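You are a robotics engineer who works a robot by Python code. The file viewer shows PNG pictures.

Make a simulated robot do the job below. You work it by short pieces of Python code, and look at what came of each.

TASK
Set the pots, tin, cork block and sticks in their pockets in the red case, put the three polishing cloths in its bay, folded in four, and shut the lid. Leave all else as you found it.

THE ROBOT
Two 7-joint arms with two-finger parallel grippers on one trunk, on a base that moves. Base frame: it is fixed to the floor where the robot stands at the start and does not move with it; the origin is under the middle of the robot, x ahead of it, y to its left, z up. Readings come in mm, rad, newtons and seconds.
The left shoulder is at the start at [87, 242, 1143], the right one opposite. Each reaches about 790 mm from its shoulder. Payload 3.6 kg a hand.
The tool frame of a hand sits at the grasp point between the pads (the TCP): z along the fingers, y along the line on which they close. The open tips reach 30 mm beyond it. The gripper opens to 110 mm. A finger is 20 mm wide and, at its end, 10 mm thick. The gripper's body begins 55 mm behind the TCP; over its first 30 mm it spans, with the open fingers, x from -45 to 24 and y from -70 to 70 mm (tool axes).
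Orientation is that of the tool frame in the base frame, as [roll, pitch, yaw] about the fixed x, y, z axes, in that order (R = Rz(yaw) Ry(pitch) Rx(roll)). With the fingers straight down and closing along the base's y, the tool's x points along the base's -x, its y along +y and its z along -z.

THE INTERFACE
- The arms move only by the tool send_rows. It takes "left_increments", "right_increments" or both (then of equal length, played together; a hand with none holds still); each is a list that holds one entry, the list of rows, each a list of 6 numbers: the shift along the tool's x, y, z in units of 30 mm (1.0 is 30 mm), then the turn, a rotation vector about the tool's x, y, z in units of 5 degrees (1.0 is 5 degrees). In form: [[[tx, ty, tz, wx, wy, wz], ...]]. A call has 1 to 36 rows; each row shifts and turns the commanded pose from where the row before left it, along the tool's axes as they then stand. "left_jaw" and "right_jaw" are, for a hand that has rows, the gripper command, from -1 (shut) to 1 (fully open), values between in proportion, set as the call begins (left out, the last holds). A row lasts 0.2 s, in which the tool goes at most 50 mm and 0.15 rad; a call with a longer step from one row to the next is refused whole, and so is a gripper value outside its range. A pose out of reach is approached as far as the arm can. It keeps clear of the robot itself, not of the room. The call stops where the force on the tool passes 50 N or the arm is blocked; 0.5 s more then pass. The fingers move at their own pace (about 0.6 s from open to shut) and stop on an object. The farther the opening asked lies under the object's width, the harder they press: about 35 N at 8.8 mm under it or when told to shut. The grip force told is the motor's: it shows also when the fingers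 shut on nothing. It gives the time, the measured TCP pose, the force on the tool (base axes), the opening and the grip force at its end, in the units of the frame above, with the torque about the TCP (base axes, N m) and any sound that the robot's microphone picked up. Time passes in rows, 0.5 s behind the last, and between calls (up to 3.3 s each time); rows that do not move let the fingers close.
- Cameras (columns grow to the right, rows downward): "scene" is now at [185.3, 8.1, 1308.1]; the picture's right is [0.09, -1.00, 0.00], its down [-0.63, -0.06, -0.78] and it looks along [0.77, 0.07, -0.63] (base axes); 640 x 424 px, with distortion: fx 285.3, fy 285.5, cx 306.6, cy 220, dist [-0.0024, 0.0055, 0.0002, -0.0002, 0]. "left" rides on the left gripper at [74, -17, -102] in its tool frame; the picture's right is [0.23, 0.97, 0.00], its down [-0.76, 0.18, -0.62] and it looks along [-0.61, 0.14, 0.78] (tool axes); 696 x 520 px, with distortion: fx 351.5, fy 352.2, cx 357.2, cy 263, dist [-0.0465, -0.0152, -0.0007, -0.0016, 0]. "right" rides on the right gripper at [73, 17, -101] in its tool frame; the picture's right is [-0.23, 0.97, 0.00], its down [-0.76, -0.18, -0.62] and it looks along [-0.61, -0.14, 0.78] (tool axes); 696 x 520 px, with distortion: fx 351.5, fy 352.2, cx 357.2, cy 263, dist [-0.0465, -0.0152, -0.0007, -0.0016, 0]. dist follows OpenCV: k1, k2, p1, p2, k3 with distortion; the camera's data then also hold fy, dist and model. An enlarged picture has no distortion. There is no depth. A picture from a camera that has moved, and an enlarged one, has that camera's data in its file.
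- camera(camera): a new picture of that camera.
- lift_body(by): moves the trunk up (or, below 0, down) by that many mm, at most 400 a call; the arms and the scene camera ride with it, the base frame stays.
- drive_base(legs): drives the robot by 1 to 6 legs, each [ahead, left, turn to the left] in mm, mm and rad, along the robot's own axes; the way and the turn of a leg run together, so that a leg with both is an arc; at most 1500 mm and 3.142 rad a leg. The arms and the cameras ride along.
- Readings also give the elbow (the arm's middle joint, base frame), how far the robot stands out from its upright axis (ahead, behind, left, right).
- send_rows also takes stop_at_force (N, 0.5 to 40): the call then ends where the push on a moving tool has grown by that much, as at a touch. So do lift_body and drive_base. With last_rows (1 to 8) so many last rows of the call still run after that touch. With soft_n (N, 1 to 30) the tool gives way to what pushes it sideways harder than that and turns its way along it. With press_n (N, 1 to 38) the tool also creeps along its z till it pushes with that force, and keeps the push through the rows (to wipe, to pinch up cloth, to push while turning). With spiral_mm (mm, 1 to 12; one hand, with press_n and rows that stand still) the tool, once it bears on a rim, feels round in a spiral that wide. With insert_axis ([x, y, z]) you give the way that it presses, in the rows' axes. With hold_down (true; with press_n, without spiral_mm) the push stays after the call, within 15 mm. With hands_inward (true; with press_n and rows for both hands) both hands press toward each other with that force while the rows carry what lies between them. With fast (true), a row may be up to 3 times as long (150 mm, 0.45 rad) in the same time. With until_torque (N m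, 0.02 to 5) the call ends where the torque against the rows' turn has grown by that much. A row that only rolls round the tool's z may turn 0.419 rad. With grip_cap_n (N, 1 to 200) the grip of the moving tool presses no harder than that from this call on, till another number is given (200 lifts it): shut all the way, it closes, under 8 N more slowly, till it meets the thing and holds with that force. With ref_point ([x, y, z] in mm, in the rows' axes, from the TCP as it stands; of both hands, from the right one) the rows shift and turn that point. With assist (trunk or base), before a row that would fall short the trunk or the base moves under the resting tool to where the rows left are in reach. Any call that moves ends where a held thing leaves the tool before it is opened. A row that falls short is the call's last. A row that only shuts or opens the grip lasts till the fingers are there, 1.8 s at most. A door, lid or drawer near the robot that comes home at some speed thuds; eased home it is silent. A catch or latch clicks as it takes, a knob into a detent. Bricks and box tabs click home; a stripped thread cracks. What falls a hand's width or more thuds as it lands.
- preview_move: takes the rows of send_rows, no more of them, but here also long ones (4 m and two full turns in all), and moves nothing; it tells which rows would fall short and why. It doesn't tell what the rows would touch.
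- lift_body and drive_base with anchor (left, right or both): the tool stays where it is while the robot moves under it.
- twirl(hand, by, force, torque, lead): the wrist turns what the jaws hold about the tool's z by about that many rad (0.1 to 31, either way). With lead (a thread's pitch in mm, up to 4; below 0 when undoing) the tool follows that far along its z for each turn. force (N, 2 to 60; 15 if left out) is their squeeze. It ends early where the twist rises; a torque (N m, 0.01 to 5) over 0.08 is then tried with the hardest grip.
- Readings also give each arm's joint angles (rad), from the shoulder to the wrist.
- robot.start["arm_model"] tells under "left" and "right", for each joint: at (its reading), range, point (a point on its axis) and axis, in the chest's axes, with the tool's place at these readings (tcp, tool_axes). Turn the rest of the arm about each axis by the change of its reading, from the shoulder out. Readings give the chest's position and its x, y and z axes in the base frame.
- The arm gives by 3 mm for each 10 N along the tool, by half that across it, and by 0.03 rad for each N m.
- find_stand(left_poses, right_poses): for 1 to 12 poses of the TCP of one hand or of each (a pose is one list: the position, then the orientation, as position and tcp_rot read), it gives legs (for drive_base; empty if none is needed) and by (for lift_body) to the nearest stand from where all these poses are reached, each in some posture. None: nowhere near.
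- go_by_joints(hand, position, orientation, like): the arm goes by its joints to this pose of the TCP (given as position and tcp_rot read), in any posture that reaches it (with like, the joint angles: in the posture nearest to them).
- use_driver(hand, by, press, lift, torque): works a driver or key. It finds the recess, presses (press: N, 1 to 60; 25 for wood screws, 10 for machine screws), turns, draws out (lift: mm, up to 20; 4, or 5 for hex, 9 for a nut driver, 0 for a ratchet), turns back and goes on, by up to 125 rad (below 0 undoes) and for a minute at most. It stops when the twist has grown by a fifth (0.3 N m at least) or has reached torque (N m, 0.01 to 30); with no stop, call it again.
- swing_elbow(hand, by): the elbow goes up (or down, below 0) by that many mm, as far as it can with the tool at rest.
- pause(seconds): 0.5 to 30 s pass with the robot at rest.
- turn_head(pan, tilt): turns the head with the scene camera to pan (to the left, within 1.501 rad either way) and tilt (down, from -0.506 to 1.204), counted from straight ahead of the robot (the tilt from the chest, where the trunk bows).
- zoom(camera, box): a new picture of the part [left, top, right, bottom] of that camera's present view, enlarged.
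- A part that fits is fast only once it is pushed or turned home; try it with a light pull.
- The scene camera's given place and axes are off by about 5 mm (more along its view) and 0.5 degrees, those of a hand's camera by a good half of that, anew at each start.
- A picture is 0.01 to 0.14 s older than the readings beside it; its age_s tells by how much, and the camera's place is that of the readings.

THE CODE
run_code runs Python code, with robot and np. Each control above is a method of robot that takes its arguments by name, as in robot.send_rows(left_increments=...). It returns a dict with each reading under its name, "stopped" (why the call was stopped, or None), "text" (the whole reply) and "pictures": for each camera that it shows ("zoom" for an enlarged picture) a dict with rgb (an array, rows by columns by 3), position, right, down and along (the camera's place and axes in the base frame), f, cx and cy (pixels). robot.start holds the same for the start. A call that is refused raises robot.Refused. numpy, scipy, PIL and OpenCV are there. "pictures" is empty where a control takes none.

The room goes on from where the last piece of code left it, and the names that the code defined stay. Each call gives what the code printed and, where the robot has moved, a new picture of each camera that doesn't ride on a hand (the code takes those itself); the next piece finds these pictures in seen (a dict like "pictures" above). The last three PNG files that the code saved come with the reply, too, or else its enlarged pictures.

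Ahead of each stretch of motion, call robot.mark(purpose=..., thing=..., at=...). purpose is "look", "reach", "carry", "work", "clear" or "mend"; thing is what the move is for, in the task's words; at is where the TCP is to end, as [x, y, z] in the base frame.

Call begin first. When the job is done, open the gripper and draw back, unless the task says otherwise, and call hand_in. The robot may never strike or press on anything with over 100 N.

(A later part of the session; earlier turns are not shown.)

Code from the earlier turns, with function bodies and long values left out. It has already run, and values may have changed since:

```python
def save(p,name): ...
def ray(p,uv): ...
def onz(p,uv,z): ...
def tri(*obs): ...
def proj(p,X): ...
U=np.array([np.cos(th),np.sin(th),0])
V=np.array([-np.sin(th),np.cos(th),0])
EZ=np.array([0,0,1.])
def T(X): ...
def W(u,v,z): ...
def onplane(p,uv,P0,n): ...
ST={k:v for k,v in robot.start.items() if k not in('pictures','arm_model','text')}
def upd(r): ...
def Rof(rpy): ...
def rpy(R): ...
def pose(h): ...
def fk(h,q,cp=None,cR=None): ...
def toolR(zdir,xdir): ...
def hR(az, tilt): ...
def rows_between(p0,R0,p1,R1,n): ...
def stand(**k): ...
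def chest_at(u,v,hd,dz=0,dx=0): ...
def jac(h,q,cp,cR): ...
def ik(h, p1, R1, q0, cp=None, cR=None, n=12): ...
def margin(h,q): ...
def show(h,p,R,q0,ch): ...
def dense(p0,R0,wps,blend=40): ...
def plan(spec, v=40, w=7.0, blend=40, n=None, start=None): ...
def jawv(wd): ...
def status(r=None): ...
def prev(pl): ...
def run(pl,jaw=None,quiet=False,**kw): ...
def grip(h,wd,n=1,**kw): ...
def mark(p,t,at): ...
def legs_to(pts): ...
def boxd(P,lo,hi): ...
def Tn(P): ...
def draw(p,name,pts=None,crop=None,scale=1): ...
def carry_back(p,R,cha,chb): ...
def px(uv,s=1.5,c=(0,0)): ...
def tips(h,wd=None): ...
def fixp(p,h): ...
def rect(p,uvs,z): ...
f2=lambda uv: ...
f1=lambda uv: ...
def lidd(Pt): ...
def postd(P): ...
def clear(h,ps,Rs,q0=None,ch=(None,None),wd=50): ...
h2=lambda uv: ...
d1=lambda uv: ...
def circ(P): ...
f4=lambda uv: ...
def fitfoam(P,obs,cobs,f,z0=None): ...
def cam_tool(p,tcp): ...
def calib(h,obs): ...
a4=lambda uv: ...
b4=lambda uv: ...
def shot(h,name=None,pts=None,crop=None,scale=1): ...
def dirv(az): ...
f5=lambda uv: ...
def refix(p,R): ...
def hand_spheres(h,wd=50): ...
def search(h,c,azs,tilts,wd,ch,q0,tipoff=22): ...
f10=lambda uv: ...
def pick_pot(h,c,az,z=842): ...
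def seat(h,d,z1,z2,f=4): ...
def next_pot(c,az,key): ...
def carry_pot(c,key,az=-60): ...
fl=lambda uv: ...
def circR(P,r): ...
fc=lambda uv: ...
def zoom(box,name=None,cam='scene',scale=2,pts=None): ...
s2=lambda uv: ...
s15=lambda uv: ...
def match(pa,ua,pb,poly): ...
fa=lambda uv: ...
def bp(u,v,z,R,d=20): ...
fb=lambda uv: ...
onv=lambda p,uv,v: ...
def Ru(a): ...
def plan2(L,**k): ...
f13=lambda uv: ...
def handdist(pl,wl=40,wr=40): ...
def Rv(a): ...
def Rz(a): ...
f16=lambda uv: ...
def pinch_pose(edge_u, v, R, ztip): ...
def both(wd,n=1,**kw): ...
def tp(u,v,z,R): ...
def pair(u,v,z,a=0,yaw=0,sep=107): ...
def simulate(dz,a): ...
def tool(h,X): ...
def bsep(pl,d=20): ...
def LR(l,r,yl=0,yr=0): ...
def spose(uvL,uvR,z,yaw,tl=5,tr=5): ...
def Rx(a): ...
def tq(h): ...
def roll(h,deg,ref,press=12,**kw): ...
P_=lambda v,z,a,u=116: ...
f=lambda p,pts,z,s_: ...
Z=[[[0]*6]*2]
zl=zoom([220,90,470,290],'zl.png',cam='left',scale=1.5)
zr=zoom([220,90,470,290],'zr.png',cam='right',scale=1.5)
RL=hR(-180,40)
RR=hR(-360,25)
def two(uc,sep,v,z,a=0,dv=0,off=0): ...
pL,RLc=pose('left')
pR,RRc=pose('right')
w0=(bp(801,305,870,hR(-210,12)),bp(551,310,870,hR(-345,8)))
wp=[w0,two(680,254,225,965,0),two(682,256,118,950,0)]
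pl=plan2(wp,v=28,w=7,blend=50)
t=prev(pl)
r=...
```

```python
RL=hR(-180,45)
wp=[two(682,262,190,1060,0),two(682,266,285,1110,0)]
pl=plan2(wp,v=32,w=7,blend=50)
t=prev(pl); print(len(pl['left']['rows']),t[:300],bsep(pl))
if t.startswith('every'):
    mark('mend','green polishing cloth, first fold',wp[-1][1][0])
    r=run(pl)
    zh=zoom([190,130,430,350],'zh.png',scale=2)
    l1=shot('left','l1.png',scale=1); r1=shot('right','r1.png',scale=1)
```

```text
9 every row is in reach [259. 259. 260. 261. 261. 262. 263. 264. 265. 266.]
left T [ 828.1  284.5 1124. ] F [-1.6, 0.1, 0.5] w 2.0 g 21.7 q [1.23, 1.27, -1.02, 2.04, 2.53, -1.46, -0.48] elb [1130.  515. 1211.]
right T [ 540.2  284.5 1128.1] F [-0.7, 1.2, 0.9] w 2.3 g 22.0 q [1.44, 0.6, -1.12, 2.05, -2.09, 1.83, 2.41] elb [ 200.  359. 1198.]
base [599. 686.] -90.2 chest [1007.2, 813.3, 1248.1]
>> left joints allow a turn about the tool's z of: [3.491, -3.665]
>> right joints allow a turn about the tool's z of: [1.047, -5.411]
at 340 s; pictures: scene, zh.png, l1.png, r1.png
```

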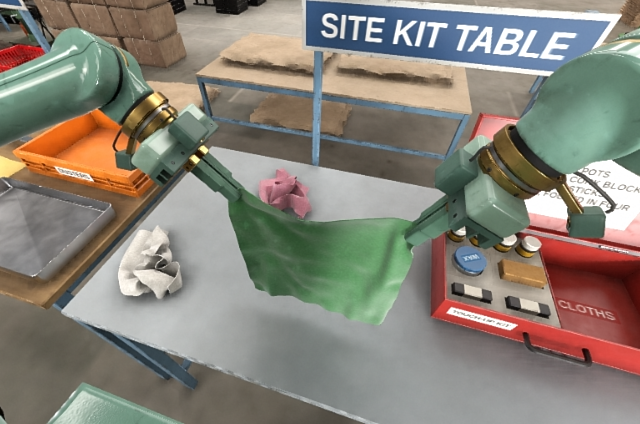

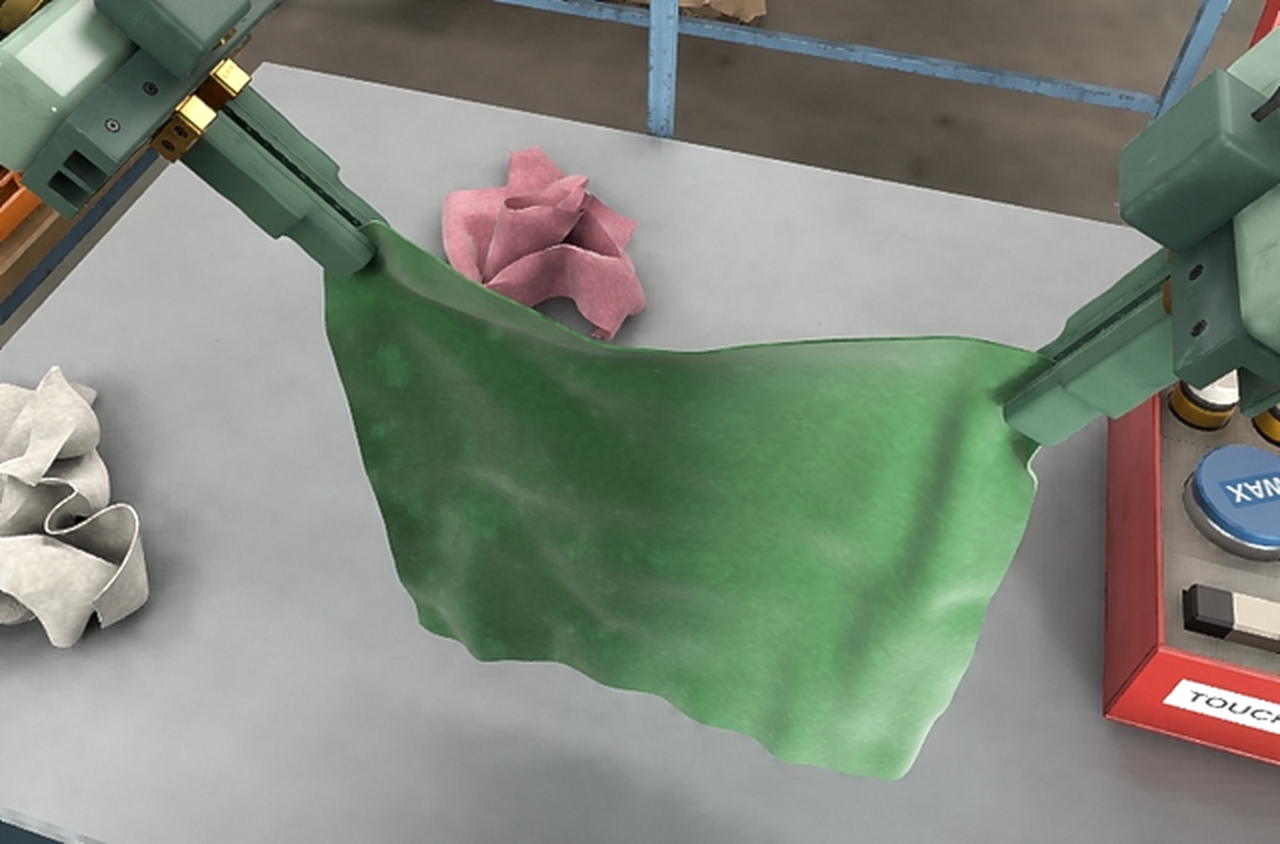

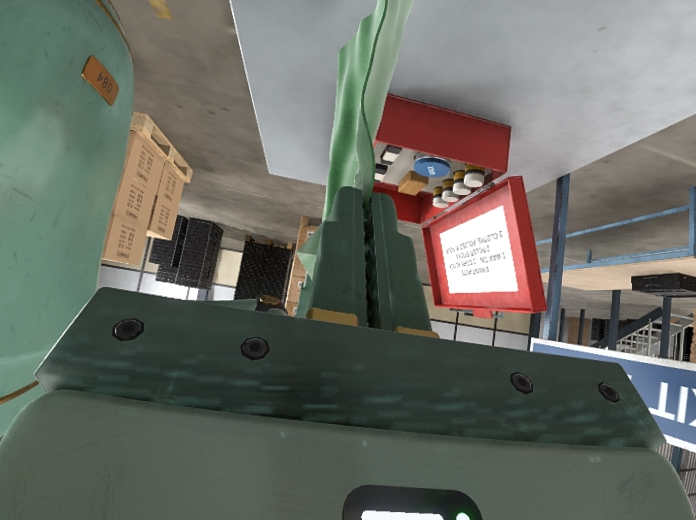

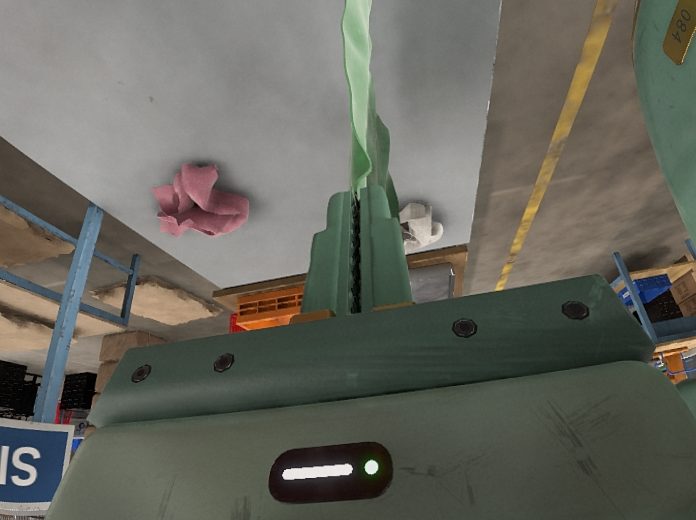

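```python
wp=[two(684,269,264,1076,0),two(684,269,222,1035,0),two(684,269,135,938,0)]
pl=plan2(wp,v=28,w=7,blend=30)
t=prev(pl); print(len(pl['left']['rows']),t[:300],bsep(pl))
if t.startswith('every'):
    mark('work','green polishing cloth, first fold',wp[-1][1][0])
    r=run(pl)
    zh=zoom([210,150,430,350],'zh.png',scale=2)
```

```text
10 every row is in reach [265. 267. 268. 269. 269. 269. 269. 269. 269. 269. 269.]
left T [832.9 134.8 952.1] F [-2.0, 0.1, 0.9] w 2.0 g 20.9 q [1.09, 0.76, -1.09, 1.17, 2.39, -1.5, -0.97] elb [1034.  414. 1127.]
right T [540.7 134.5 956.5] F [-0.6, 1.4, 0.9] w 2.3 g 22.2 q [1.25, 0.38, -1.26, 1.28, -2.13, 1.51, 1.93] elb [ 265.  350. 1134.]
base [599. 686.] -90.2 chest [1007.1, 813.8, 1249.8]
>> left joints allow a turn about the tool's z of: [2.269, -4.189]
>> right joints allow a turn about the tool's z of: [1.396, -4.887]
at 346 s; pictures: scene, zh.png
```

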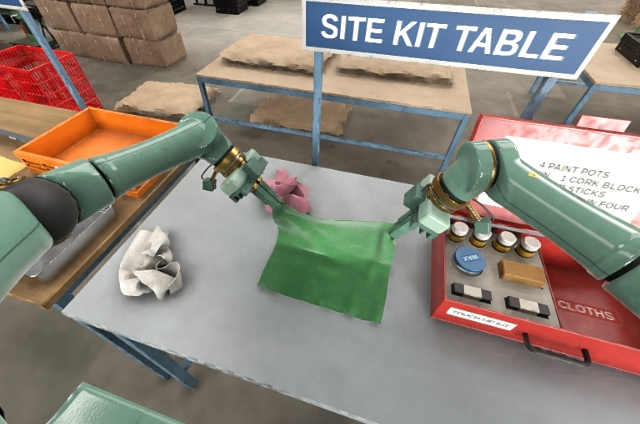

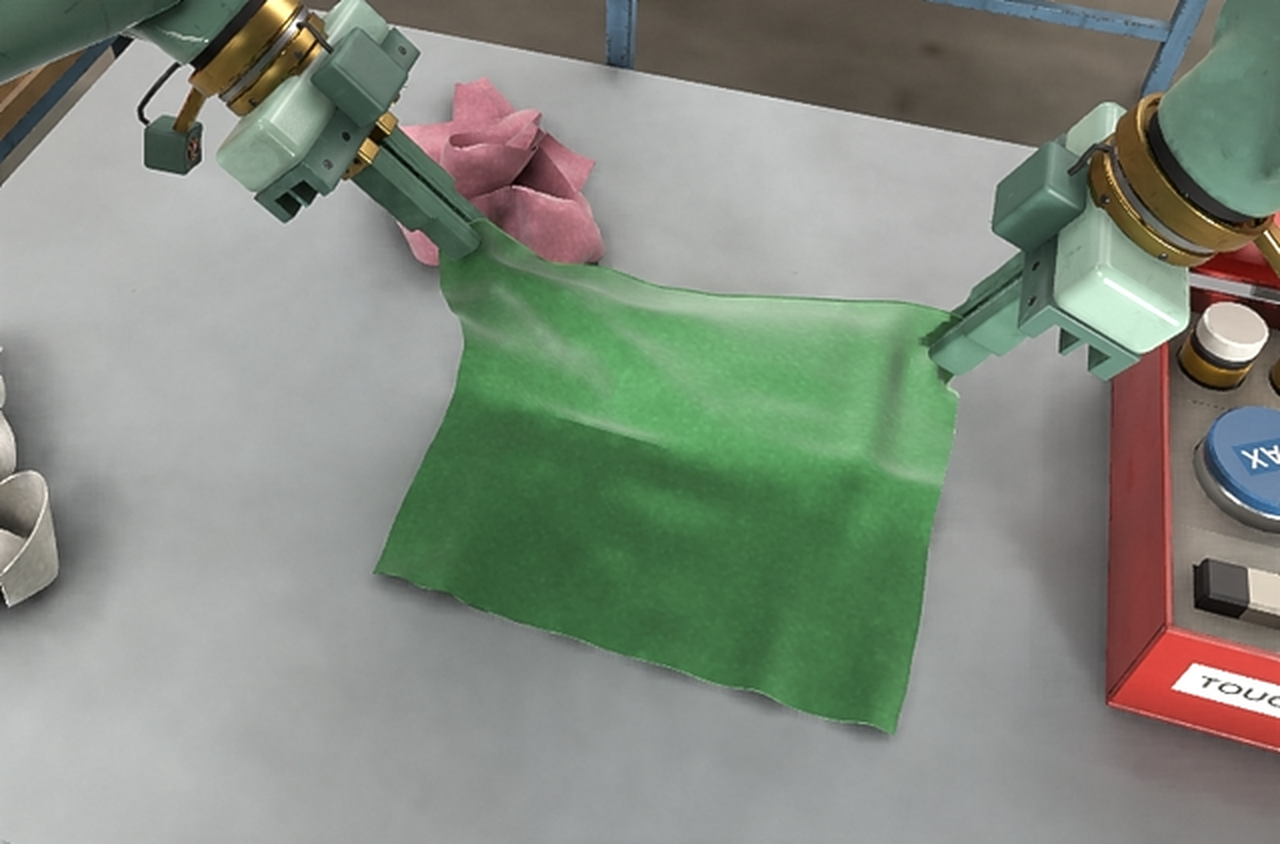

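```python
cs=f(zh,[(374,573),(893,735),(455,400),(938,490),(640,655)],799,2); print(cs)
BL,BR=np.array(cs[0])-[4,0],np.array(cs[1])-[4,0]
def foldplan(BL,BR,bl=(13,20),br=(9,22),aL=-35,aR=-20):
    e=(BL-BR)/np.linalg.norm(BL-BR); n=np.array([-e[1],e[0]]); yw=np.degrees(np.arctan2(e[1],e[0]))
    L=BL-e*bl[0]-n*bl[1]; R_=BR+e*br[0]-n*br[1]; wp=[]
    for s,z,k in [(-112,922,0),(-60,893,.45),(-19,856,.8),(0,824,1)]:
        l=L+n*s; r_=R_+n*s
        wp.append((bp(l[0],l[1],z,Rz(yw)@Ru(aL*k)@RL),bp(r_[0],r_[1],z,Ru(aR*k)@RR)))
    return wp
wp=foldplan(BL,BR)
pl=plan2(wp,v=24,blend=20)
t=prev(pl); print(len(pl['left']['rows']),t[:300],bsep(pl))
for h in('left','right'): print(clear(h,pl[h]['p'],pl[h]['R'],wd=5).round(2))
```

```text
[[827, 272], [541, 279], [827, 148], [535, 127], [674, 275]]
9 every row is in reach [270. 266. 264. 264. 264. 264. 264. 264. 264. 264.]
left lid/hand 387 lid/arm 500 case 358 table 13 post 341 | J5 margin 0.47 err 0
[ 0.34  1.   -0.85  1.71  1.98 -0.55 -1.82]
right lid/hand 123 lid/arm 157 case 40 table 14 post 276 | J5 margin 0.08 err 0
[ 0.81  0.61 -1.35  1.86 -2.78  1.12  2.45]
at 346 s; pictures: scene
```

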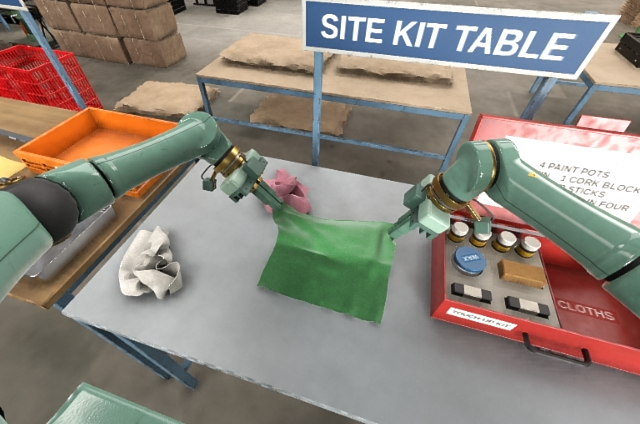

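```python
wp=foldplan(BL,BR,bl=(12,23),br=(9,31))
pl=plan2(wp,v=24,blend=20)
assert prev(pl).startswith('every')
mark('work','green polishing cloth, first fold',wp[-1][1][0])
r=run(pl,quiet=True)
l0=shot('left','l0.png',scale=1); r0=shot('right','r0.png',scale=1)
pL,RLc=pose('left'); pR,RRc=pose('right')
mark('clear','green polishing cloth',pR-RRc[:,2]*70)
r=both(18,1)
pl=plan({'left':[(pL-RLc[:,2]*45,RLc),(W(850,300,950),hR(-150,22))],'right':[(pR-RRc[:,2]*45,RRc),(W(510,190,950),hR(-320,8))]},v=32,w=8,blend=25)
print(prev(pl)[:200])
for h in('left','right'): print(clear(h,pl[h]['p'],pl[h]['R'],wd=20).round(2))
r=run(pl)
zh=zoom([230,190,410,350],'zh.png',scale=2)
```

```text
every row is in reach
left lid/hand 434 lid/arm 563 case 360 table 9 post 499 | J4 margin 0.31 err 0
[ 0.77  1.22 -1.    2.2   1.61 -1.33  0.23]
right lid/hand 162 lid/arm 199 case 35 table 12 post 313 | J5 margin 0.12 err 0
[ 1.42  0.41 -1.56  1.46 -2.17  1.69  1.39]
left T [850.4 300.3 949.9] F [-1.2, -0.1, 0.3] w 17.8 g 0.0 q [0.78, 1.23, -1.01, 2.21, 1.6, -1.32, 0.23] elb [1124.  532. 1157.]
right T [510.7 190.6 951.1] F [-0.5, 0.8, 0.1] w 18.5 g 0.1 q [1.44, 0.42, -1.57, 1.47, -2.16, 1.69, 1.4] elb [ 256.  339. 1179.]
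base [599. 686.] -90.2 chest [1007.4, 813.6, 1249.2]
>> left joints allow a turn about the tool's z of: [3.142, -2.793]
>> right joints allow a turn about the tool's z of: [1.92, -4.538]
at 352 s; pictures: scene, l0.png, r0.png, zh.png
```

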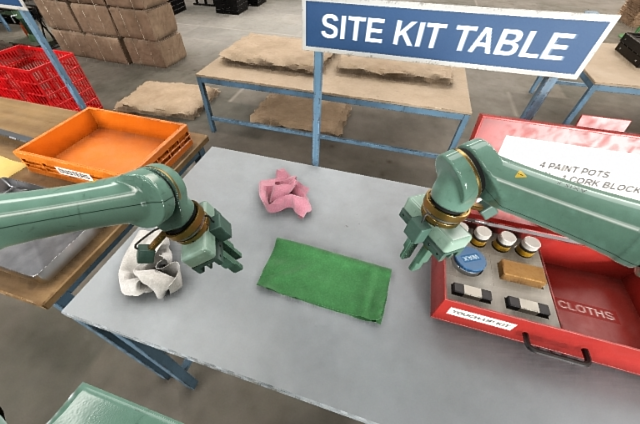

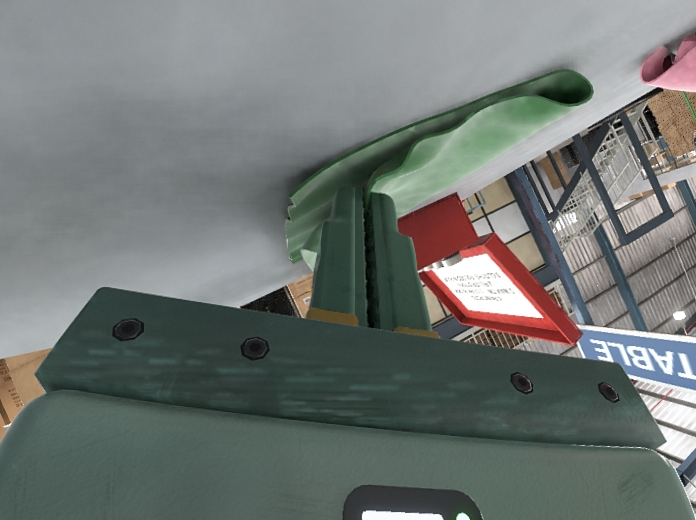

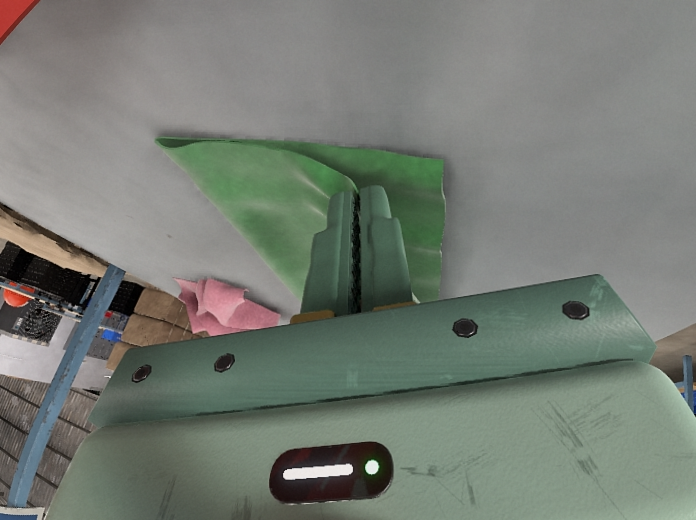

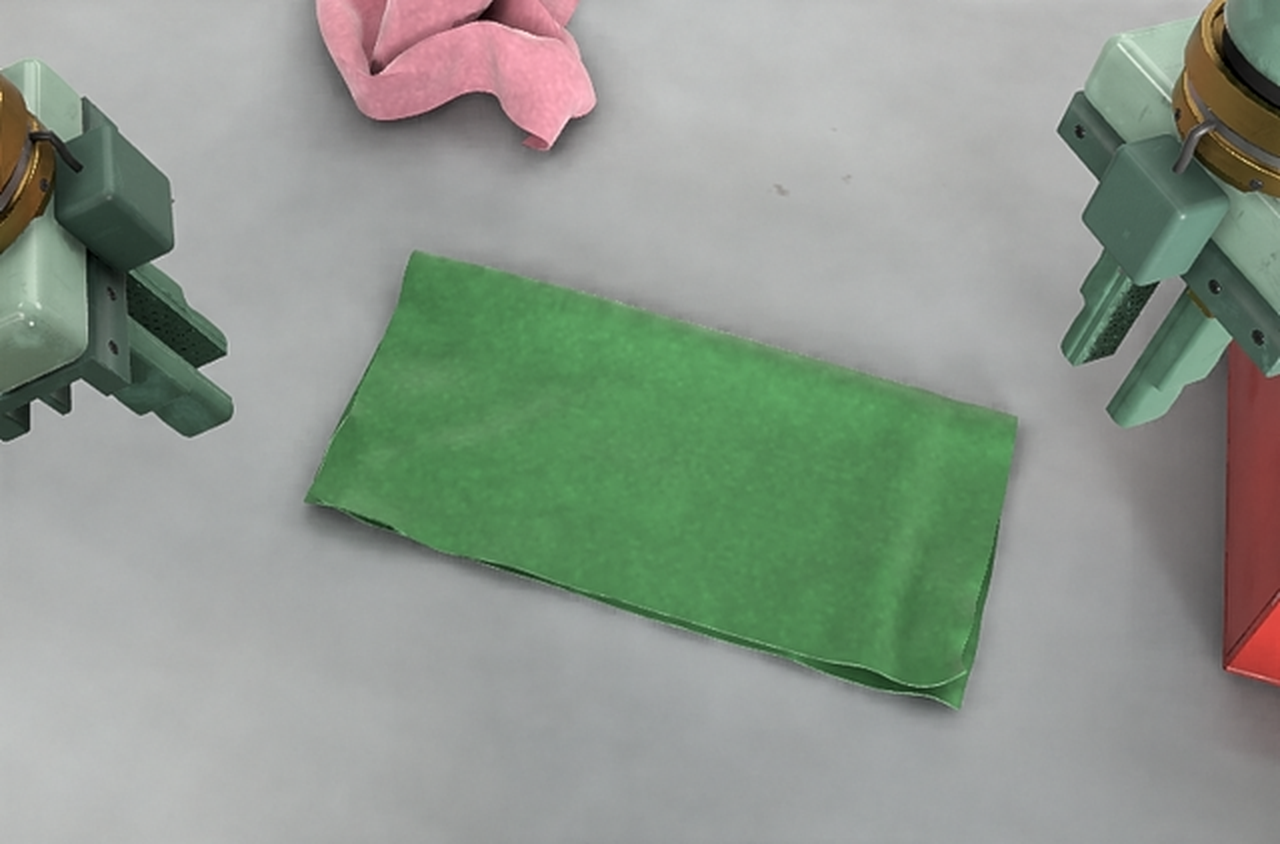

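```python
print(f(zh,[(1018,417),(1000,520),(961,709),(963,672),(305,501),(414,251)],800,2))
r1=shot('right','r1.png',scale=1.5)
zr=zoom([230,50,470,230],'zr.png',cam='right',scale=1.5)
for sepv,trr in [((264,152),7),((264,152),9),((266,150),6)]:
    gl=(W(556,sepv[0],800)-hR(-90,0)[:,2]*30,hR(-90,0)@Rx(-2.4)); gr=(W(553,sepv[1],800)-hR(-270,trr)[:,2]*30,hR(-270,trr)@Rx(2.4))
    pl=plan({'left':[(gl[0]+EZ*60+V*15,gl[1]),gl,(gl[0]+U*22,gl[1])],'right':[(gr[0]+EZ*60,gr[1]),gr,(gr[0]+U*22,gr[1])]},v=36,w=8,blend=10)
    print(sepv,trr,prev(pl)[:250],handdist(pl,46,46)); print(clear('right',pl['right']['p'],pl['right']['R'],wd=46).round(2))
```

```text
[[532, 136], [534, 191], [540, 280], [541, 264], [828, 271], [832, 127]]
(264, 152) 7 every row is in reach 19
right lid/hand 91 lid/arm 147 case 53 table 2 post 268 | J2 margin 0.31 err 0
[ 1.28 -0.09 -1.71  0.59 -2.02  1.5   0.25]
(264, 152) 9 every row is in reach 26
right lid/hand 87 lid/arm 141 case 52 table 2 post 266 | J2 margin 0.25 err 0
[ 1.28 -0.15 -1.71  0.44 -1.99  1.54  0.15]
(266, 150) 6 every row is in reach 19
right lid/hand 91 lid/arm 149 case 53 table 2 post 267 | J2 margin 0.32 err 0
[ 1.28 -0.08 -1.71  0.61 -2.04  1.48  0.28]
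at 352 s; pictures: scene, r1.png, zr.png
```

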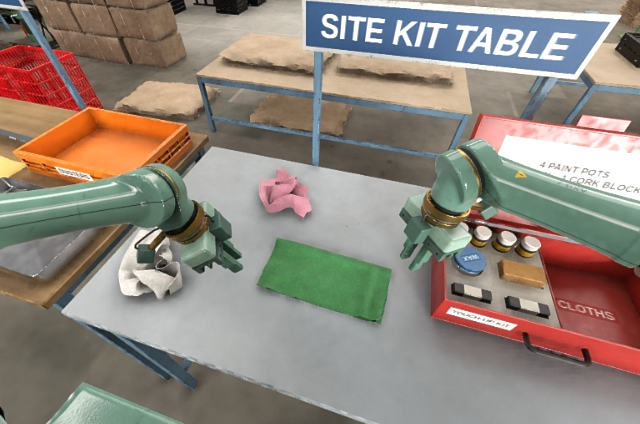

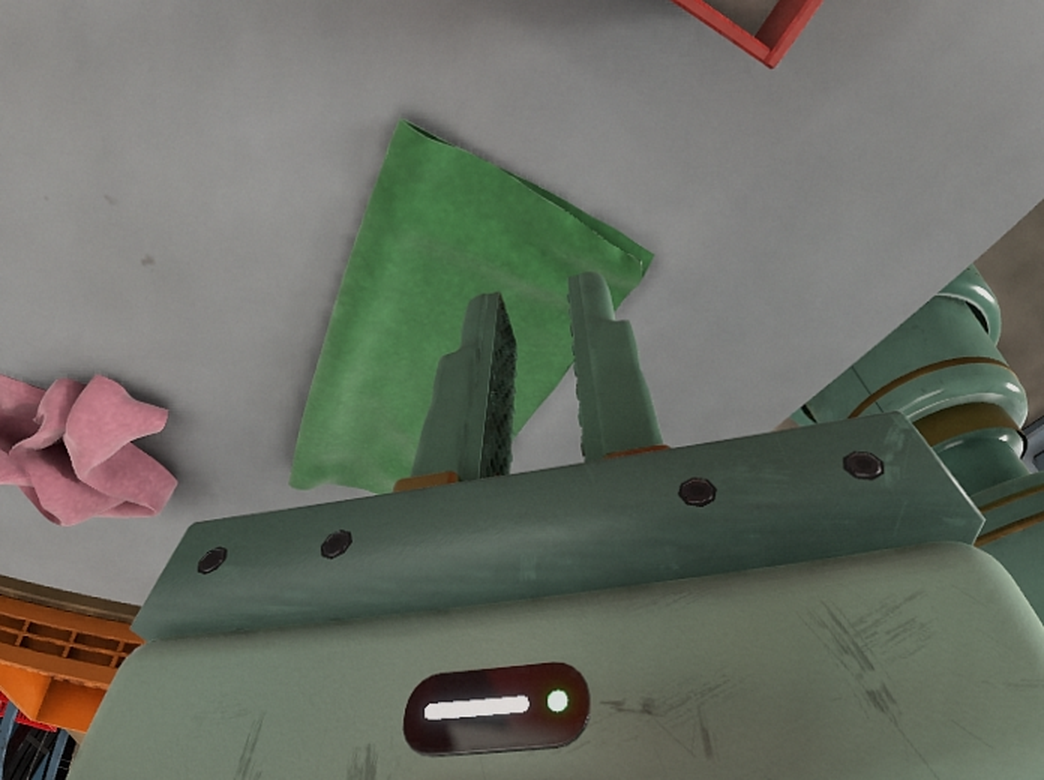

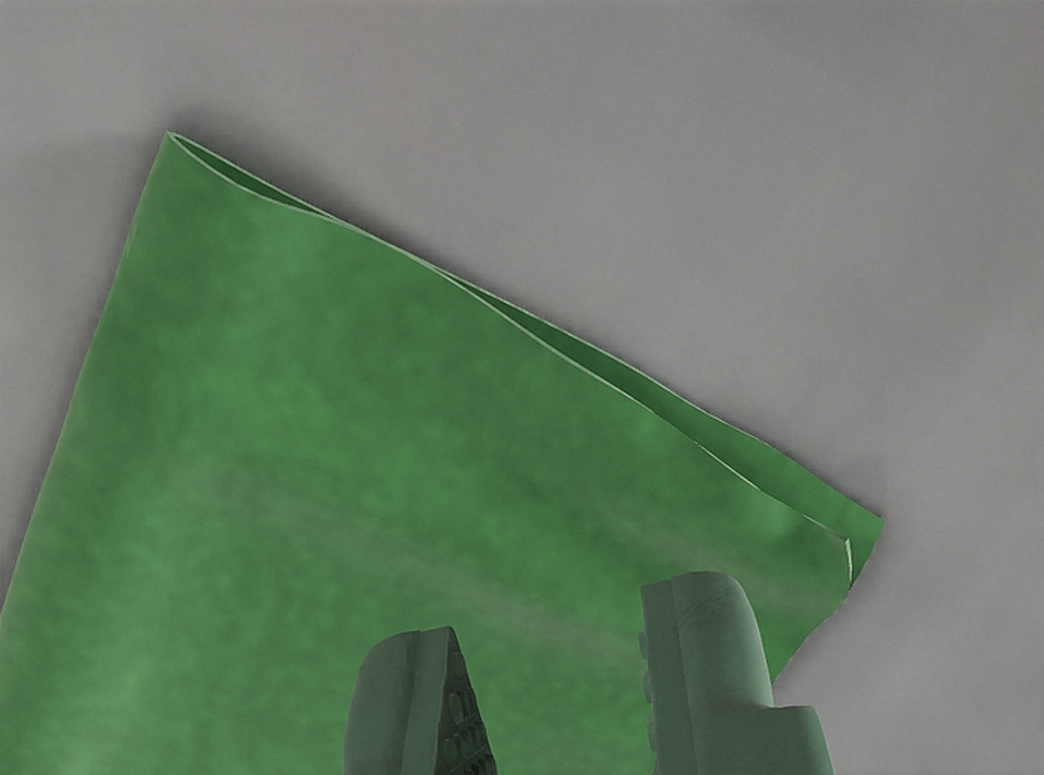

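```python
def scr(uvL,uvR,z,yaw,trr=7,rl=2.4,rr=2.4):
    Rl=hR(-90+yaw,0)@Rx(-rl); Rr_=hR(-270+yaw,trr)@Rx(rr)
    return tp(uvL[0],uvL[1],z,Rl),tp(uvR[0],uvR[1],z,Rr_)
gl,gr=scr((552,259),(546,151),816,-3)
pl=plan({'left':[(gl[0]+EZ*55+V*20+U*20,gl[1]),gl],'right':[(gr[0]+EZ*55,gr[1]),gr]},v=36,w=8,blend=30)
t=prev(pl); print(len(pl['left']['rows']),t[:250],handdist(pl,44,44))
for h in('left','right'): print(clear(h,pl[h]['p'],pl[h]['R'],wd=44).round(2))
if t.startswith('every'):
    mark('reach','green polishing cloth, end of the folded strip',gr[0]-EZ*16)
    r=run(pl,jaw={'left':44,'right':44})
    zl=zoom([220,90,470,290],'zl.png',cam='left',scale=1.5); zr=zoom([220,90,470,290],'zr.png',cam='right',scale=1.5)
    print(tq('left'),tq('right'))
```

```text
11 every row is in reach 15
left lid/hand 239 lid/arm 262 case 52 table 19 post 411 | J4 margin 0.29 err 0
[ 1.04 -0.01 -1.41  1.28  1.52 -1.9   1.81]
right lid/hand 80 lid/arm 141 case 42 table 18 post 266 | J2 margin 0.46 err 0
[ 1.32  0.06 -1.71  0.8  -2.04  1.51  0.37]
left T [550.6 259.2 845.9] F [-0.4, 0.2, 0.5] w 43.9 g 0.0 q [1.05, -0.0, -1.44, 1.27, 1.54, -1.88, 1.81] elb [ 808.  369. 1071.]
right T [543.9 147.6 845.1] F [-0.2, 0.7, 0.6] w 44.6 g 0.0 q [1.32, 0.06, -1.72, 0.8, -2.03, 1.52, 0.37] elb [ 365.  334. 1138.]
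base [599. 686.] -90.2 chest [1007.1, 813.4, 1249.2]
>> left joints allow a turn about the tool's z of: [4.712, -1.222]
>> right joints allow a turn about the tool's z of: [2.793, -3.316]
(array([-0.03, -0.02, -0.01]), array([ 0.2, -0.4, -0.5])) (array([ 0.04,  0.1 , -0.02]), array([-0.8,  0.1, -0.5]))
at 355 s; pictures: scene, zl.png, zr.png
```

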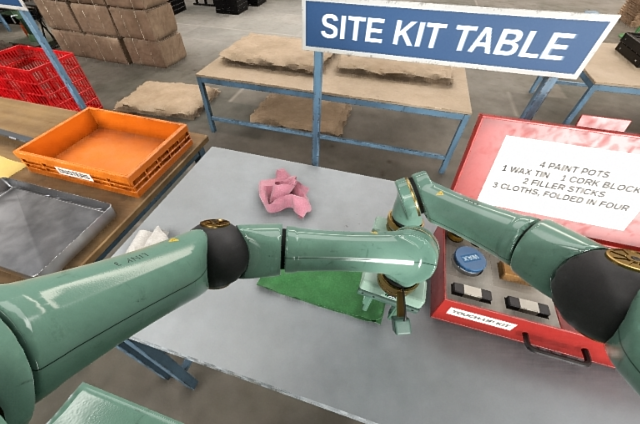

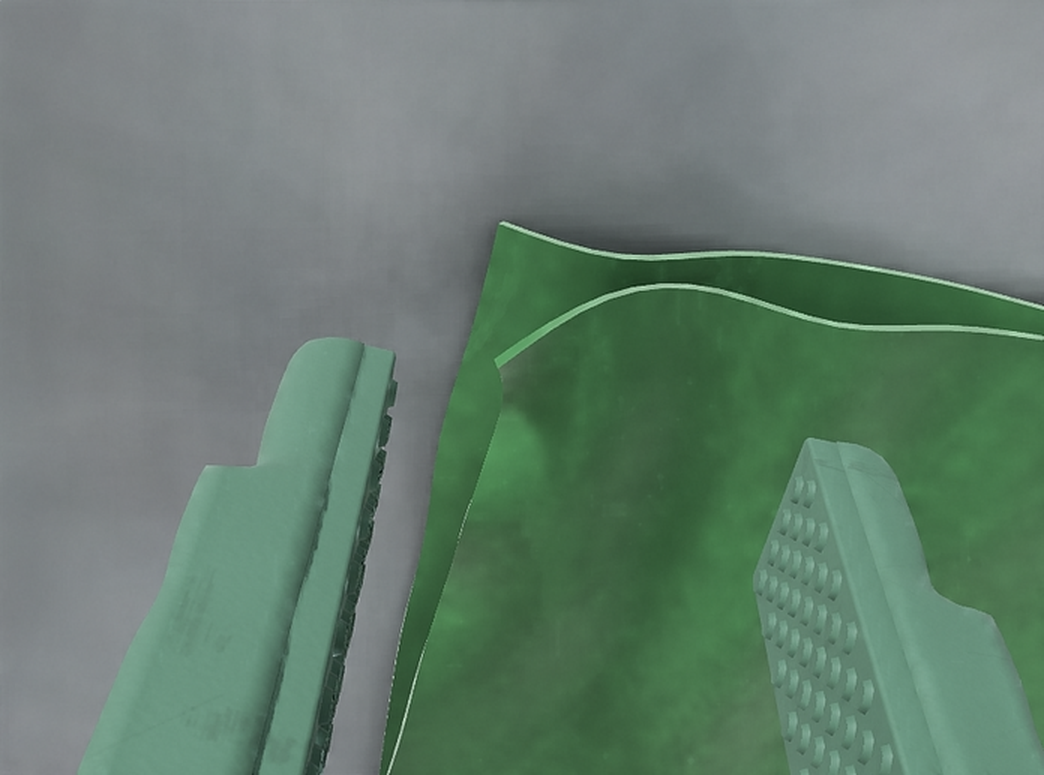

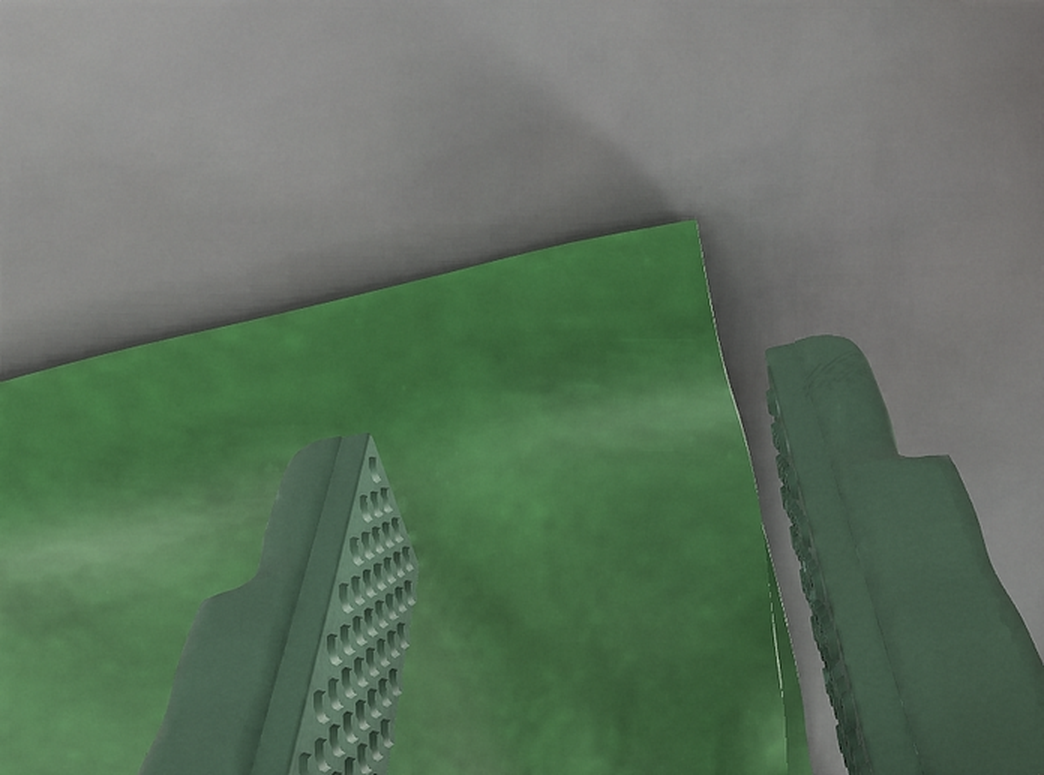

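```python
def rel(h,p,a,z):
    X=onz(p,px(a),z); P,R=pose(h); d=X-(P+R[:,2]*30); ex=R[:,0].copy(); ex[2]=0; ey=R[:,1].copy(); ey[2]=0
    return np.round([d@ex/np.linalg.norm(ex),d@ey/np.linalg.norm(ey)],1).tolist()
print('L',[rel('left',zl,a,z) for a,z in [((501,222),798),((445,410),798),((412,590),798),((670,284),800),((860,326),801),((495,362),808)]])
print('R',[rel('right',zr,a,z) for a,z in [((696,220),801),((735,400),803),((765,530),800),((300,305),801)]])
T0={h:tq(h) for h in('left','right')}
def imb(h):
    t,F=tq(h); t=t-T0[h][0]; F=F-T0[h][1]; return round(float(t[0]+0.03*F[1]),3),round(float(F[2]),1)
```

```text
L [[18.7, -12.3], [-5.4, -14.4], [-32.6, -14.1], [16.5, 7.6], [16.7, 30.4], [6.8, -10.7]]
R [[20.3, 17.6], [-2.7, 18.5], [-26.5, 19.5], [20.2, -29.0]]
at 355 s; pictures: none, as the robot has not moved
```

```python
pL,RLc=pose('left'); pR,RRc=pose('right')
pl=plan({'left':[(pL+RLc[:,1]*3-EZ*16.5,RLc)],'right':[(pR+RRc[:,1]*1+RRc[:,0]*2-EZ*15.5,RRc)]},n=2)
r=run(pl,quiet=True)
Z=[[[0]*6]*2]
r=upd(robot.send_rows(left_increments=Z,right_increments=Z,press_n=11)); status(r)
print(imb('left'),imb('right'),[np.degrees(np.arcsin(pose(h)[1][2,:2])).round(2) for h in('left','right')])
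```

```text
left T [554.1 258.8 828. ] F [1.3, -0.5, 13.4] w 43.9 g 0.1 q [1.02, -0.01, -1.44, 1.23, 1.48, -1.83, 1.75] elb [ 807.  375. 1064.]
right T [542.4 145.8 827.5] F [-2.1, -0.3, 13.7] w 44.6 g 0.8 q [1.29, 0.01, -1.72, 0.69, -2.03, 1.48, 0.32] elb [ 379.  339. 1128.]
base [599. 686.] -90.2 chest [1007.2, 815.4, 1249.7]
>> left joints allow a turn about the tool's z of: [4.712, -1.222]
>> right joints allow a turn about the tool's z of: [2.793, -3.316]
(0.165, -12.8) (-0.349, -13.2) [array([0.29, 2.21]), array([-6.88, -1.91])]
at 356 s; pictures: scene
```

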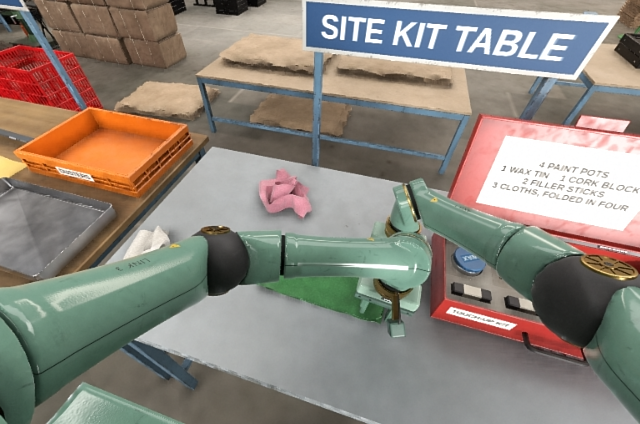

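```python
def scrape(w,shift,rl,rr,n=2,press=11,extra=0):
    L=[[0,shift/n/30,0,-rl/n/5,0,0]]*n+[[0]*6]*extra; R_=[[0,-shift/n/30,0,rr/n/5,0,0]]*n+[[0]*6]*extra
    # turn about the fingertips
    for rows,sg in((L,1),(R_,1)):
        for i in range(n):
            rows[i]=list(rows[i]); rows[i][1]+=np.radians(rows[i][3]*5)*30/30
    r=upd(robot.send_rows(left_increments=[L],right_increments=[R_],left_jaw=jawv(w),right_jaw=jawv(w),press_n=press,grip_cap_n=7.5))
    print('w',ST['left_gripper_width'],ST['right_gripper_width'],imb('left'),imb('right'),[np.degrees(np.arcsin(pose(h)[1][2,1])).round(2) for h in('left','right')],r.get('stopped'))
    return r
r=scrape(29,6.5,0.6,-0.55)
zl=zoom([220,90,470,290],'zl.png',cam='left',scale=1.5); zr=zoom([220,90,470,290],'zr.png',cam='right',scale=1.5)
```

```text
w 19.8 28.1 (-0.075, -11.0) (0.163, -10.2) [np.float64(2.78), np.float64(-1.91)] None
at 358 s; pictures: scene, zl.png, zr.png
```

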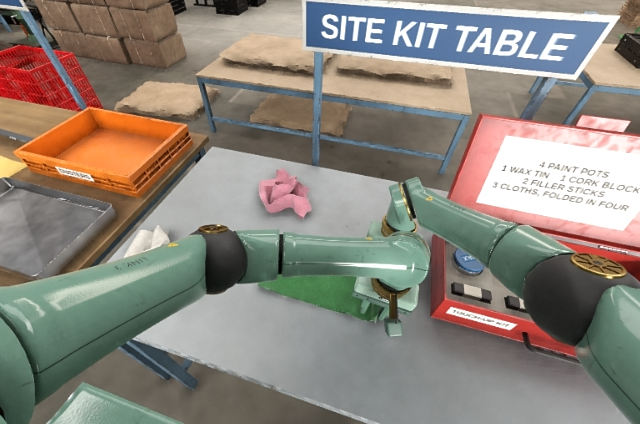

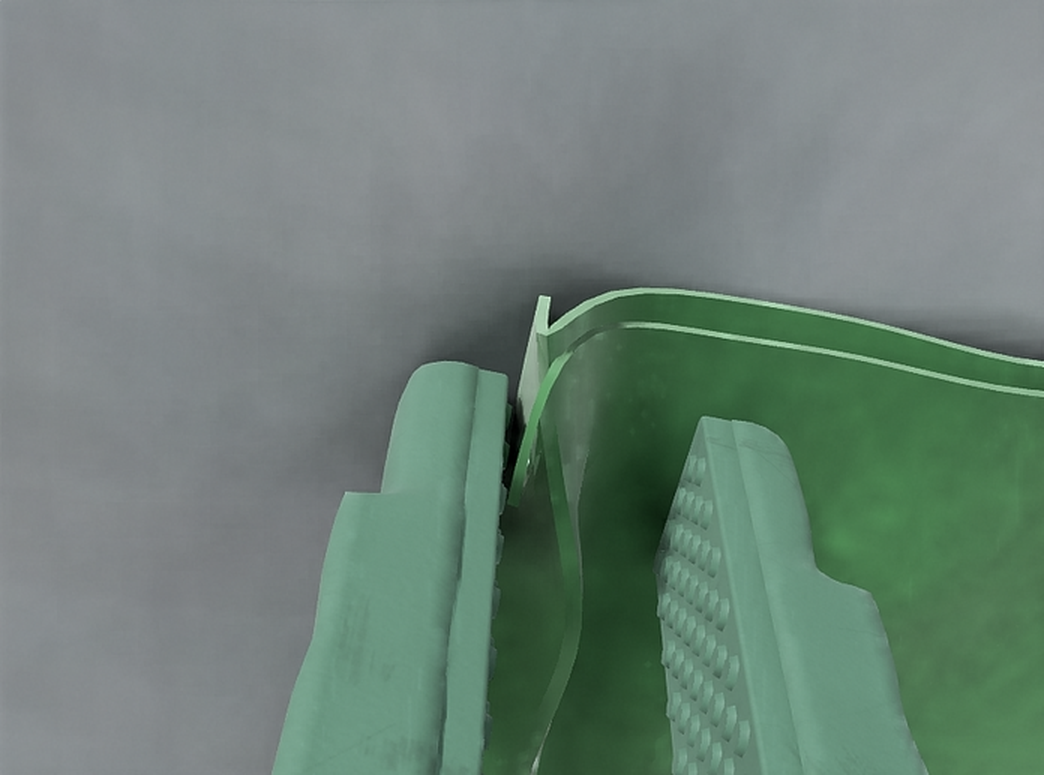

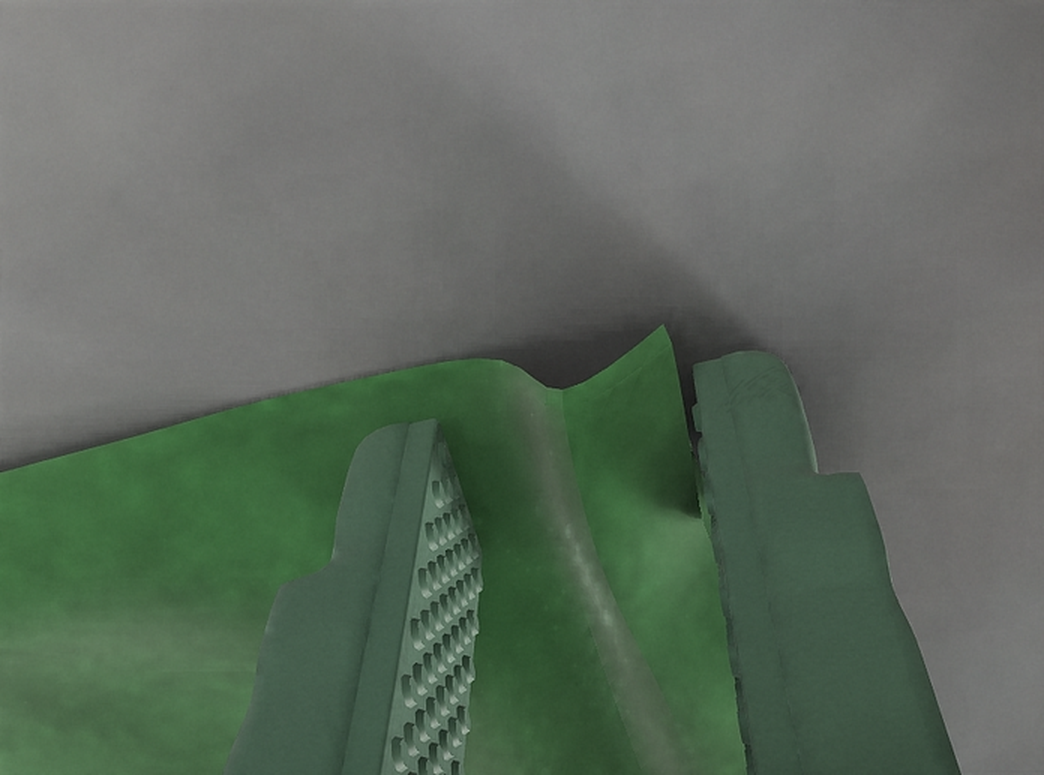

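```python
r=scrape(0,9,2.4,2.0,n=3,press=9,extra=2)
r=both(0,1,grip_cap_n=25); print(ST['left_gripper_width'],ST['right_gripper_width'])
tl_,tr_=[T(pose(h)[0]+pose(h)[1][:,2]*30) for h in('left','right')]; print(tl_.round(1),tr_.round(1))
SEP=float(np.linalg.norm(tl_-tr_))-4; print(SEP)
c=(tl_+tr_)/2
g=pair(c[0]+8,c[1],855,0,87,SEP)
pl=plan2([g],v=20,w=6)
t=prev(pl); print(t[:200],handdist(pl,5,5))
if t.startswith('every'):
    mark('carry','green polishing cloth',g[1][0])
    r=run(pl)
    zl=zoom([200,60,500,280],'zl.png',cam='left',scale=1.5); zr=zoom([200,60,500,280],'zr.png',cam='right',scale=1.5)
```

```text
w 12.5 10.6 (-0.023, -10.2) (0.099, -8.0) [np.float64(5.19), np.float64(-3.56)] None
5.0 6.6
[569.6 258.2 798.7] [560.1 148.7 797.9]
105.96629856820935
every row is in reach 14
left T [577.2 261.2 880.5] F [-1.0, -0.2, 0.1] w 4.0 g 18.9 q [1.08, 0.16, -1.45, 1.6, 1.45, -1.91, 1.96] elb [ 858.  365. 1076.]
right T [569.9 145.2 881. ] F [0.1, 0.3, 0.6] w 5.0 g 20.9 q [1.4, -0.04, -1.74, 0.7, -2.0, 1.64, 0.31] elb [ 398.  330. 1159.]
base [599. 686.] -90.2 chest [1007.1, 813.5, 1249.3]
>> left joints allow a turn about the tool's z of: [4.887, -1.047]
>> right joints allow a turn about the tool's z of: [2.793, -3.316]
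at 362 s; pictures: scene, zl.png, zr.png
```

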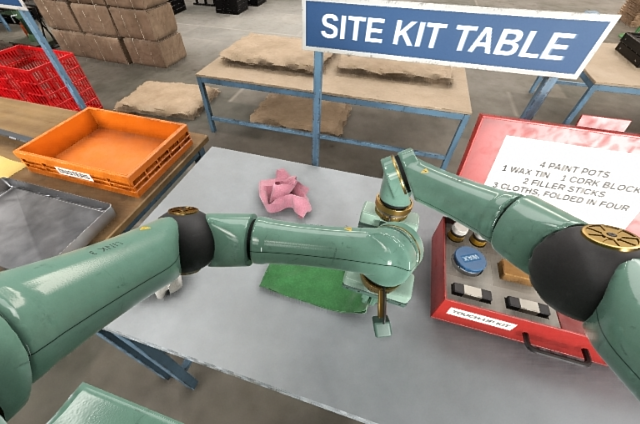

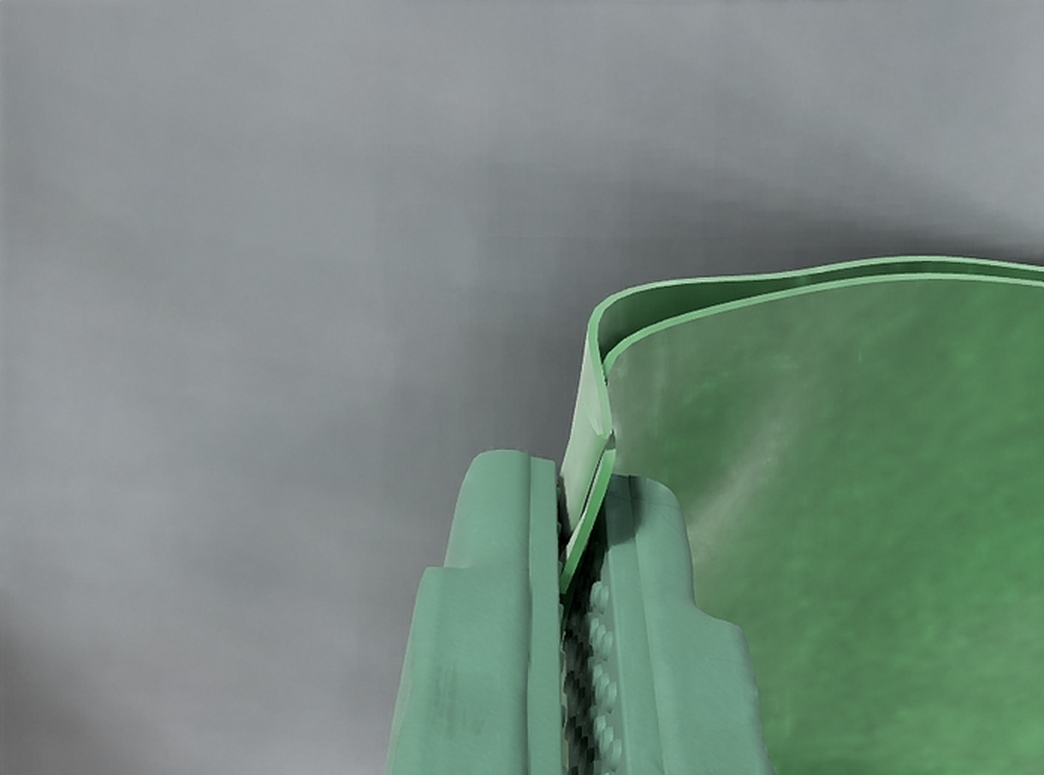

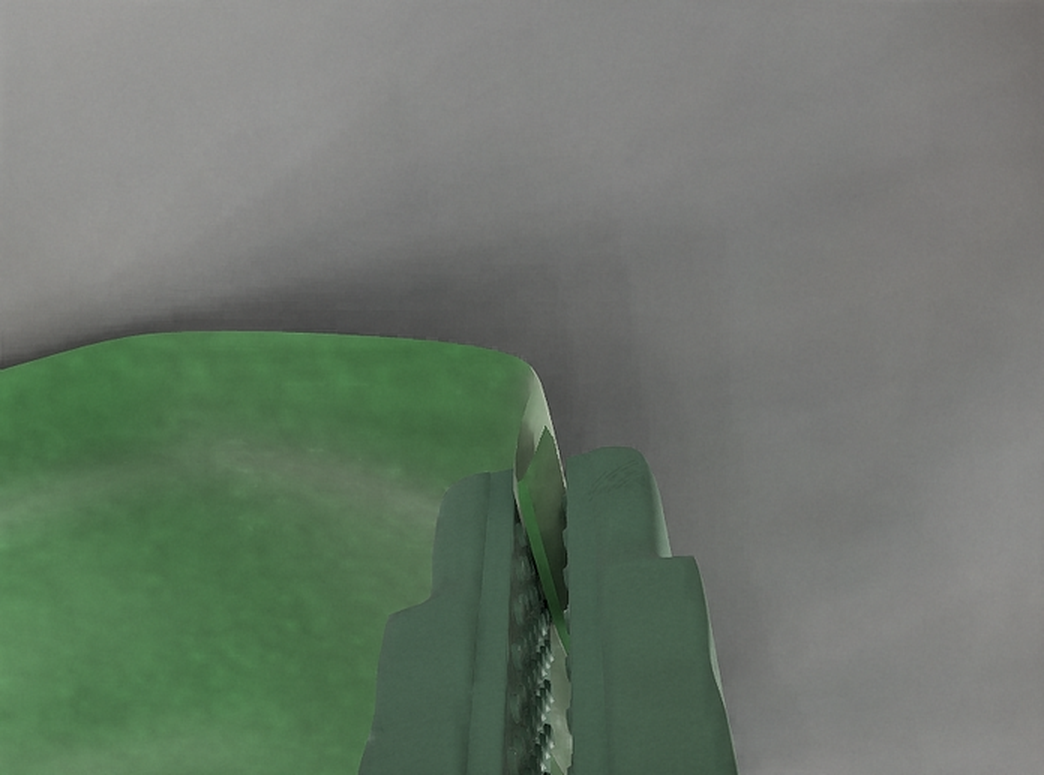

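```python
SEP=106
wp=[pair(595,222,980,0,75,SEP+1),pair(560,255,1105,0,40,SEP+3),pair(470,278,1160,5,0,SEP)]
pl=plan2(wp,v=36,w=7,blend=60)
t=prev(pl); print(len(pl['left']['rows']),t[:300],handdist(pl,5,5),bsep(pl,30))
for h in('left','right'): print(clear(h,pl[h]['p'],pl[h]['R'],wd=5).round(2))
if t.startswith('every'):
    mark('carry','green polishing cloth',wp[-1][1][0])
    r=run(pl,quiet=True)
    mark('carry','green polishing cloth',W(62,205,1190))
    r=upd(robot.drive_base(legs=legs_to([(248,613,-90)]))); status(r)
    r=upd(robot.turn_head(pan=-0.2,tilt=0.95))
    zh=zoom([240,100,440,290],'zh.png',scale=2)
    l1=shot('left','l1.png',scale=1.5); r1=shot('right','r1.png',scale=1.5)
```

```text
16 every row is in reach 38 [107. 106. 106. 106. 105. 104. 103. 103. 103. 103. 103. 102. 101. 101.
 102. 104. 106.]
left lid/hand 271 lid/arm 312 case 99 table 54 post 399 | J5 margin 0.33 err 0
[ 1.6  -0.02 -1.06  1.49  2.54 -2.49  0.92]
right lid/hand 105 lid/arm 160 case 86 table 54 post 247 | J2 margin 0.35 err 0
[ 1.82  0.83 -1.34  1.93 -1.96  2.17  2.  ]
left T [ 185.2  204.4 1189.4] F [-1.3, -0.5, 0.2] w 4.0 g 20.7 q [1.63, 0.0, -1.1, 1.5, 2.52, -2.41, 0.86] elb [ 473.  244. 1249.]
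right T [  67.5  203.2 1188.2] F [-0.6, 0.9, 0.4] w 5.0 g 20.3 q [1.82, 0.83, -1.33, 1.93, -1.96, 2.17, 1.99] elb [-198.  329. 1288.]
base [256. 609.] -90.0 chest [674.5, 699.3, 1248.8]
at 369 s; pictures: scene, zh.png, l1.png, r1.png
```

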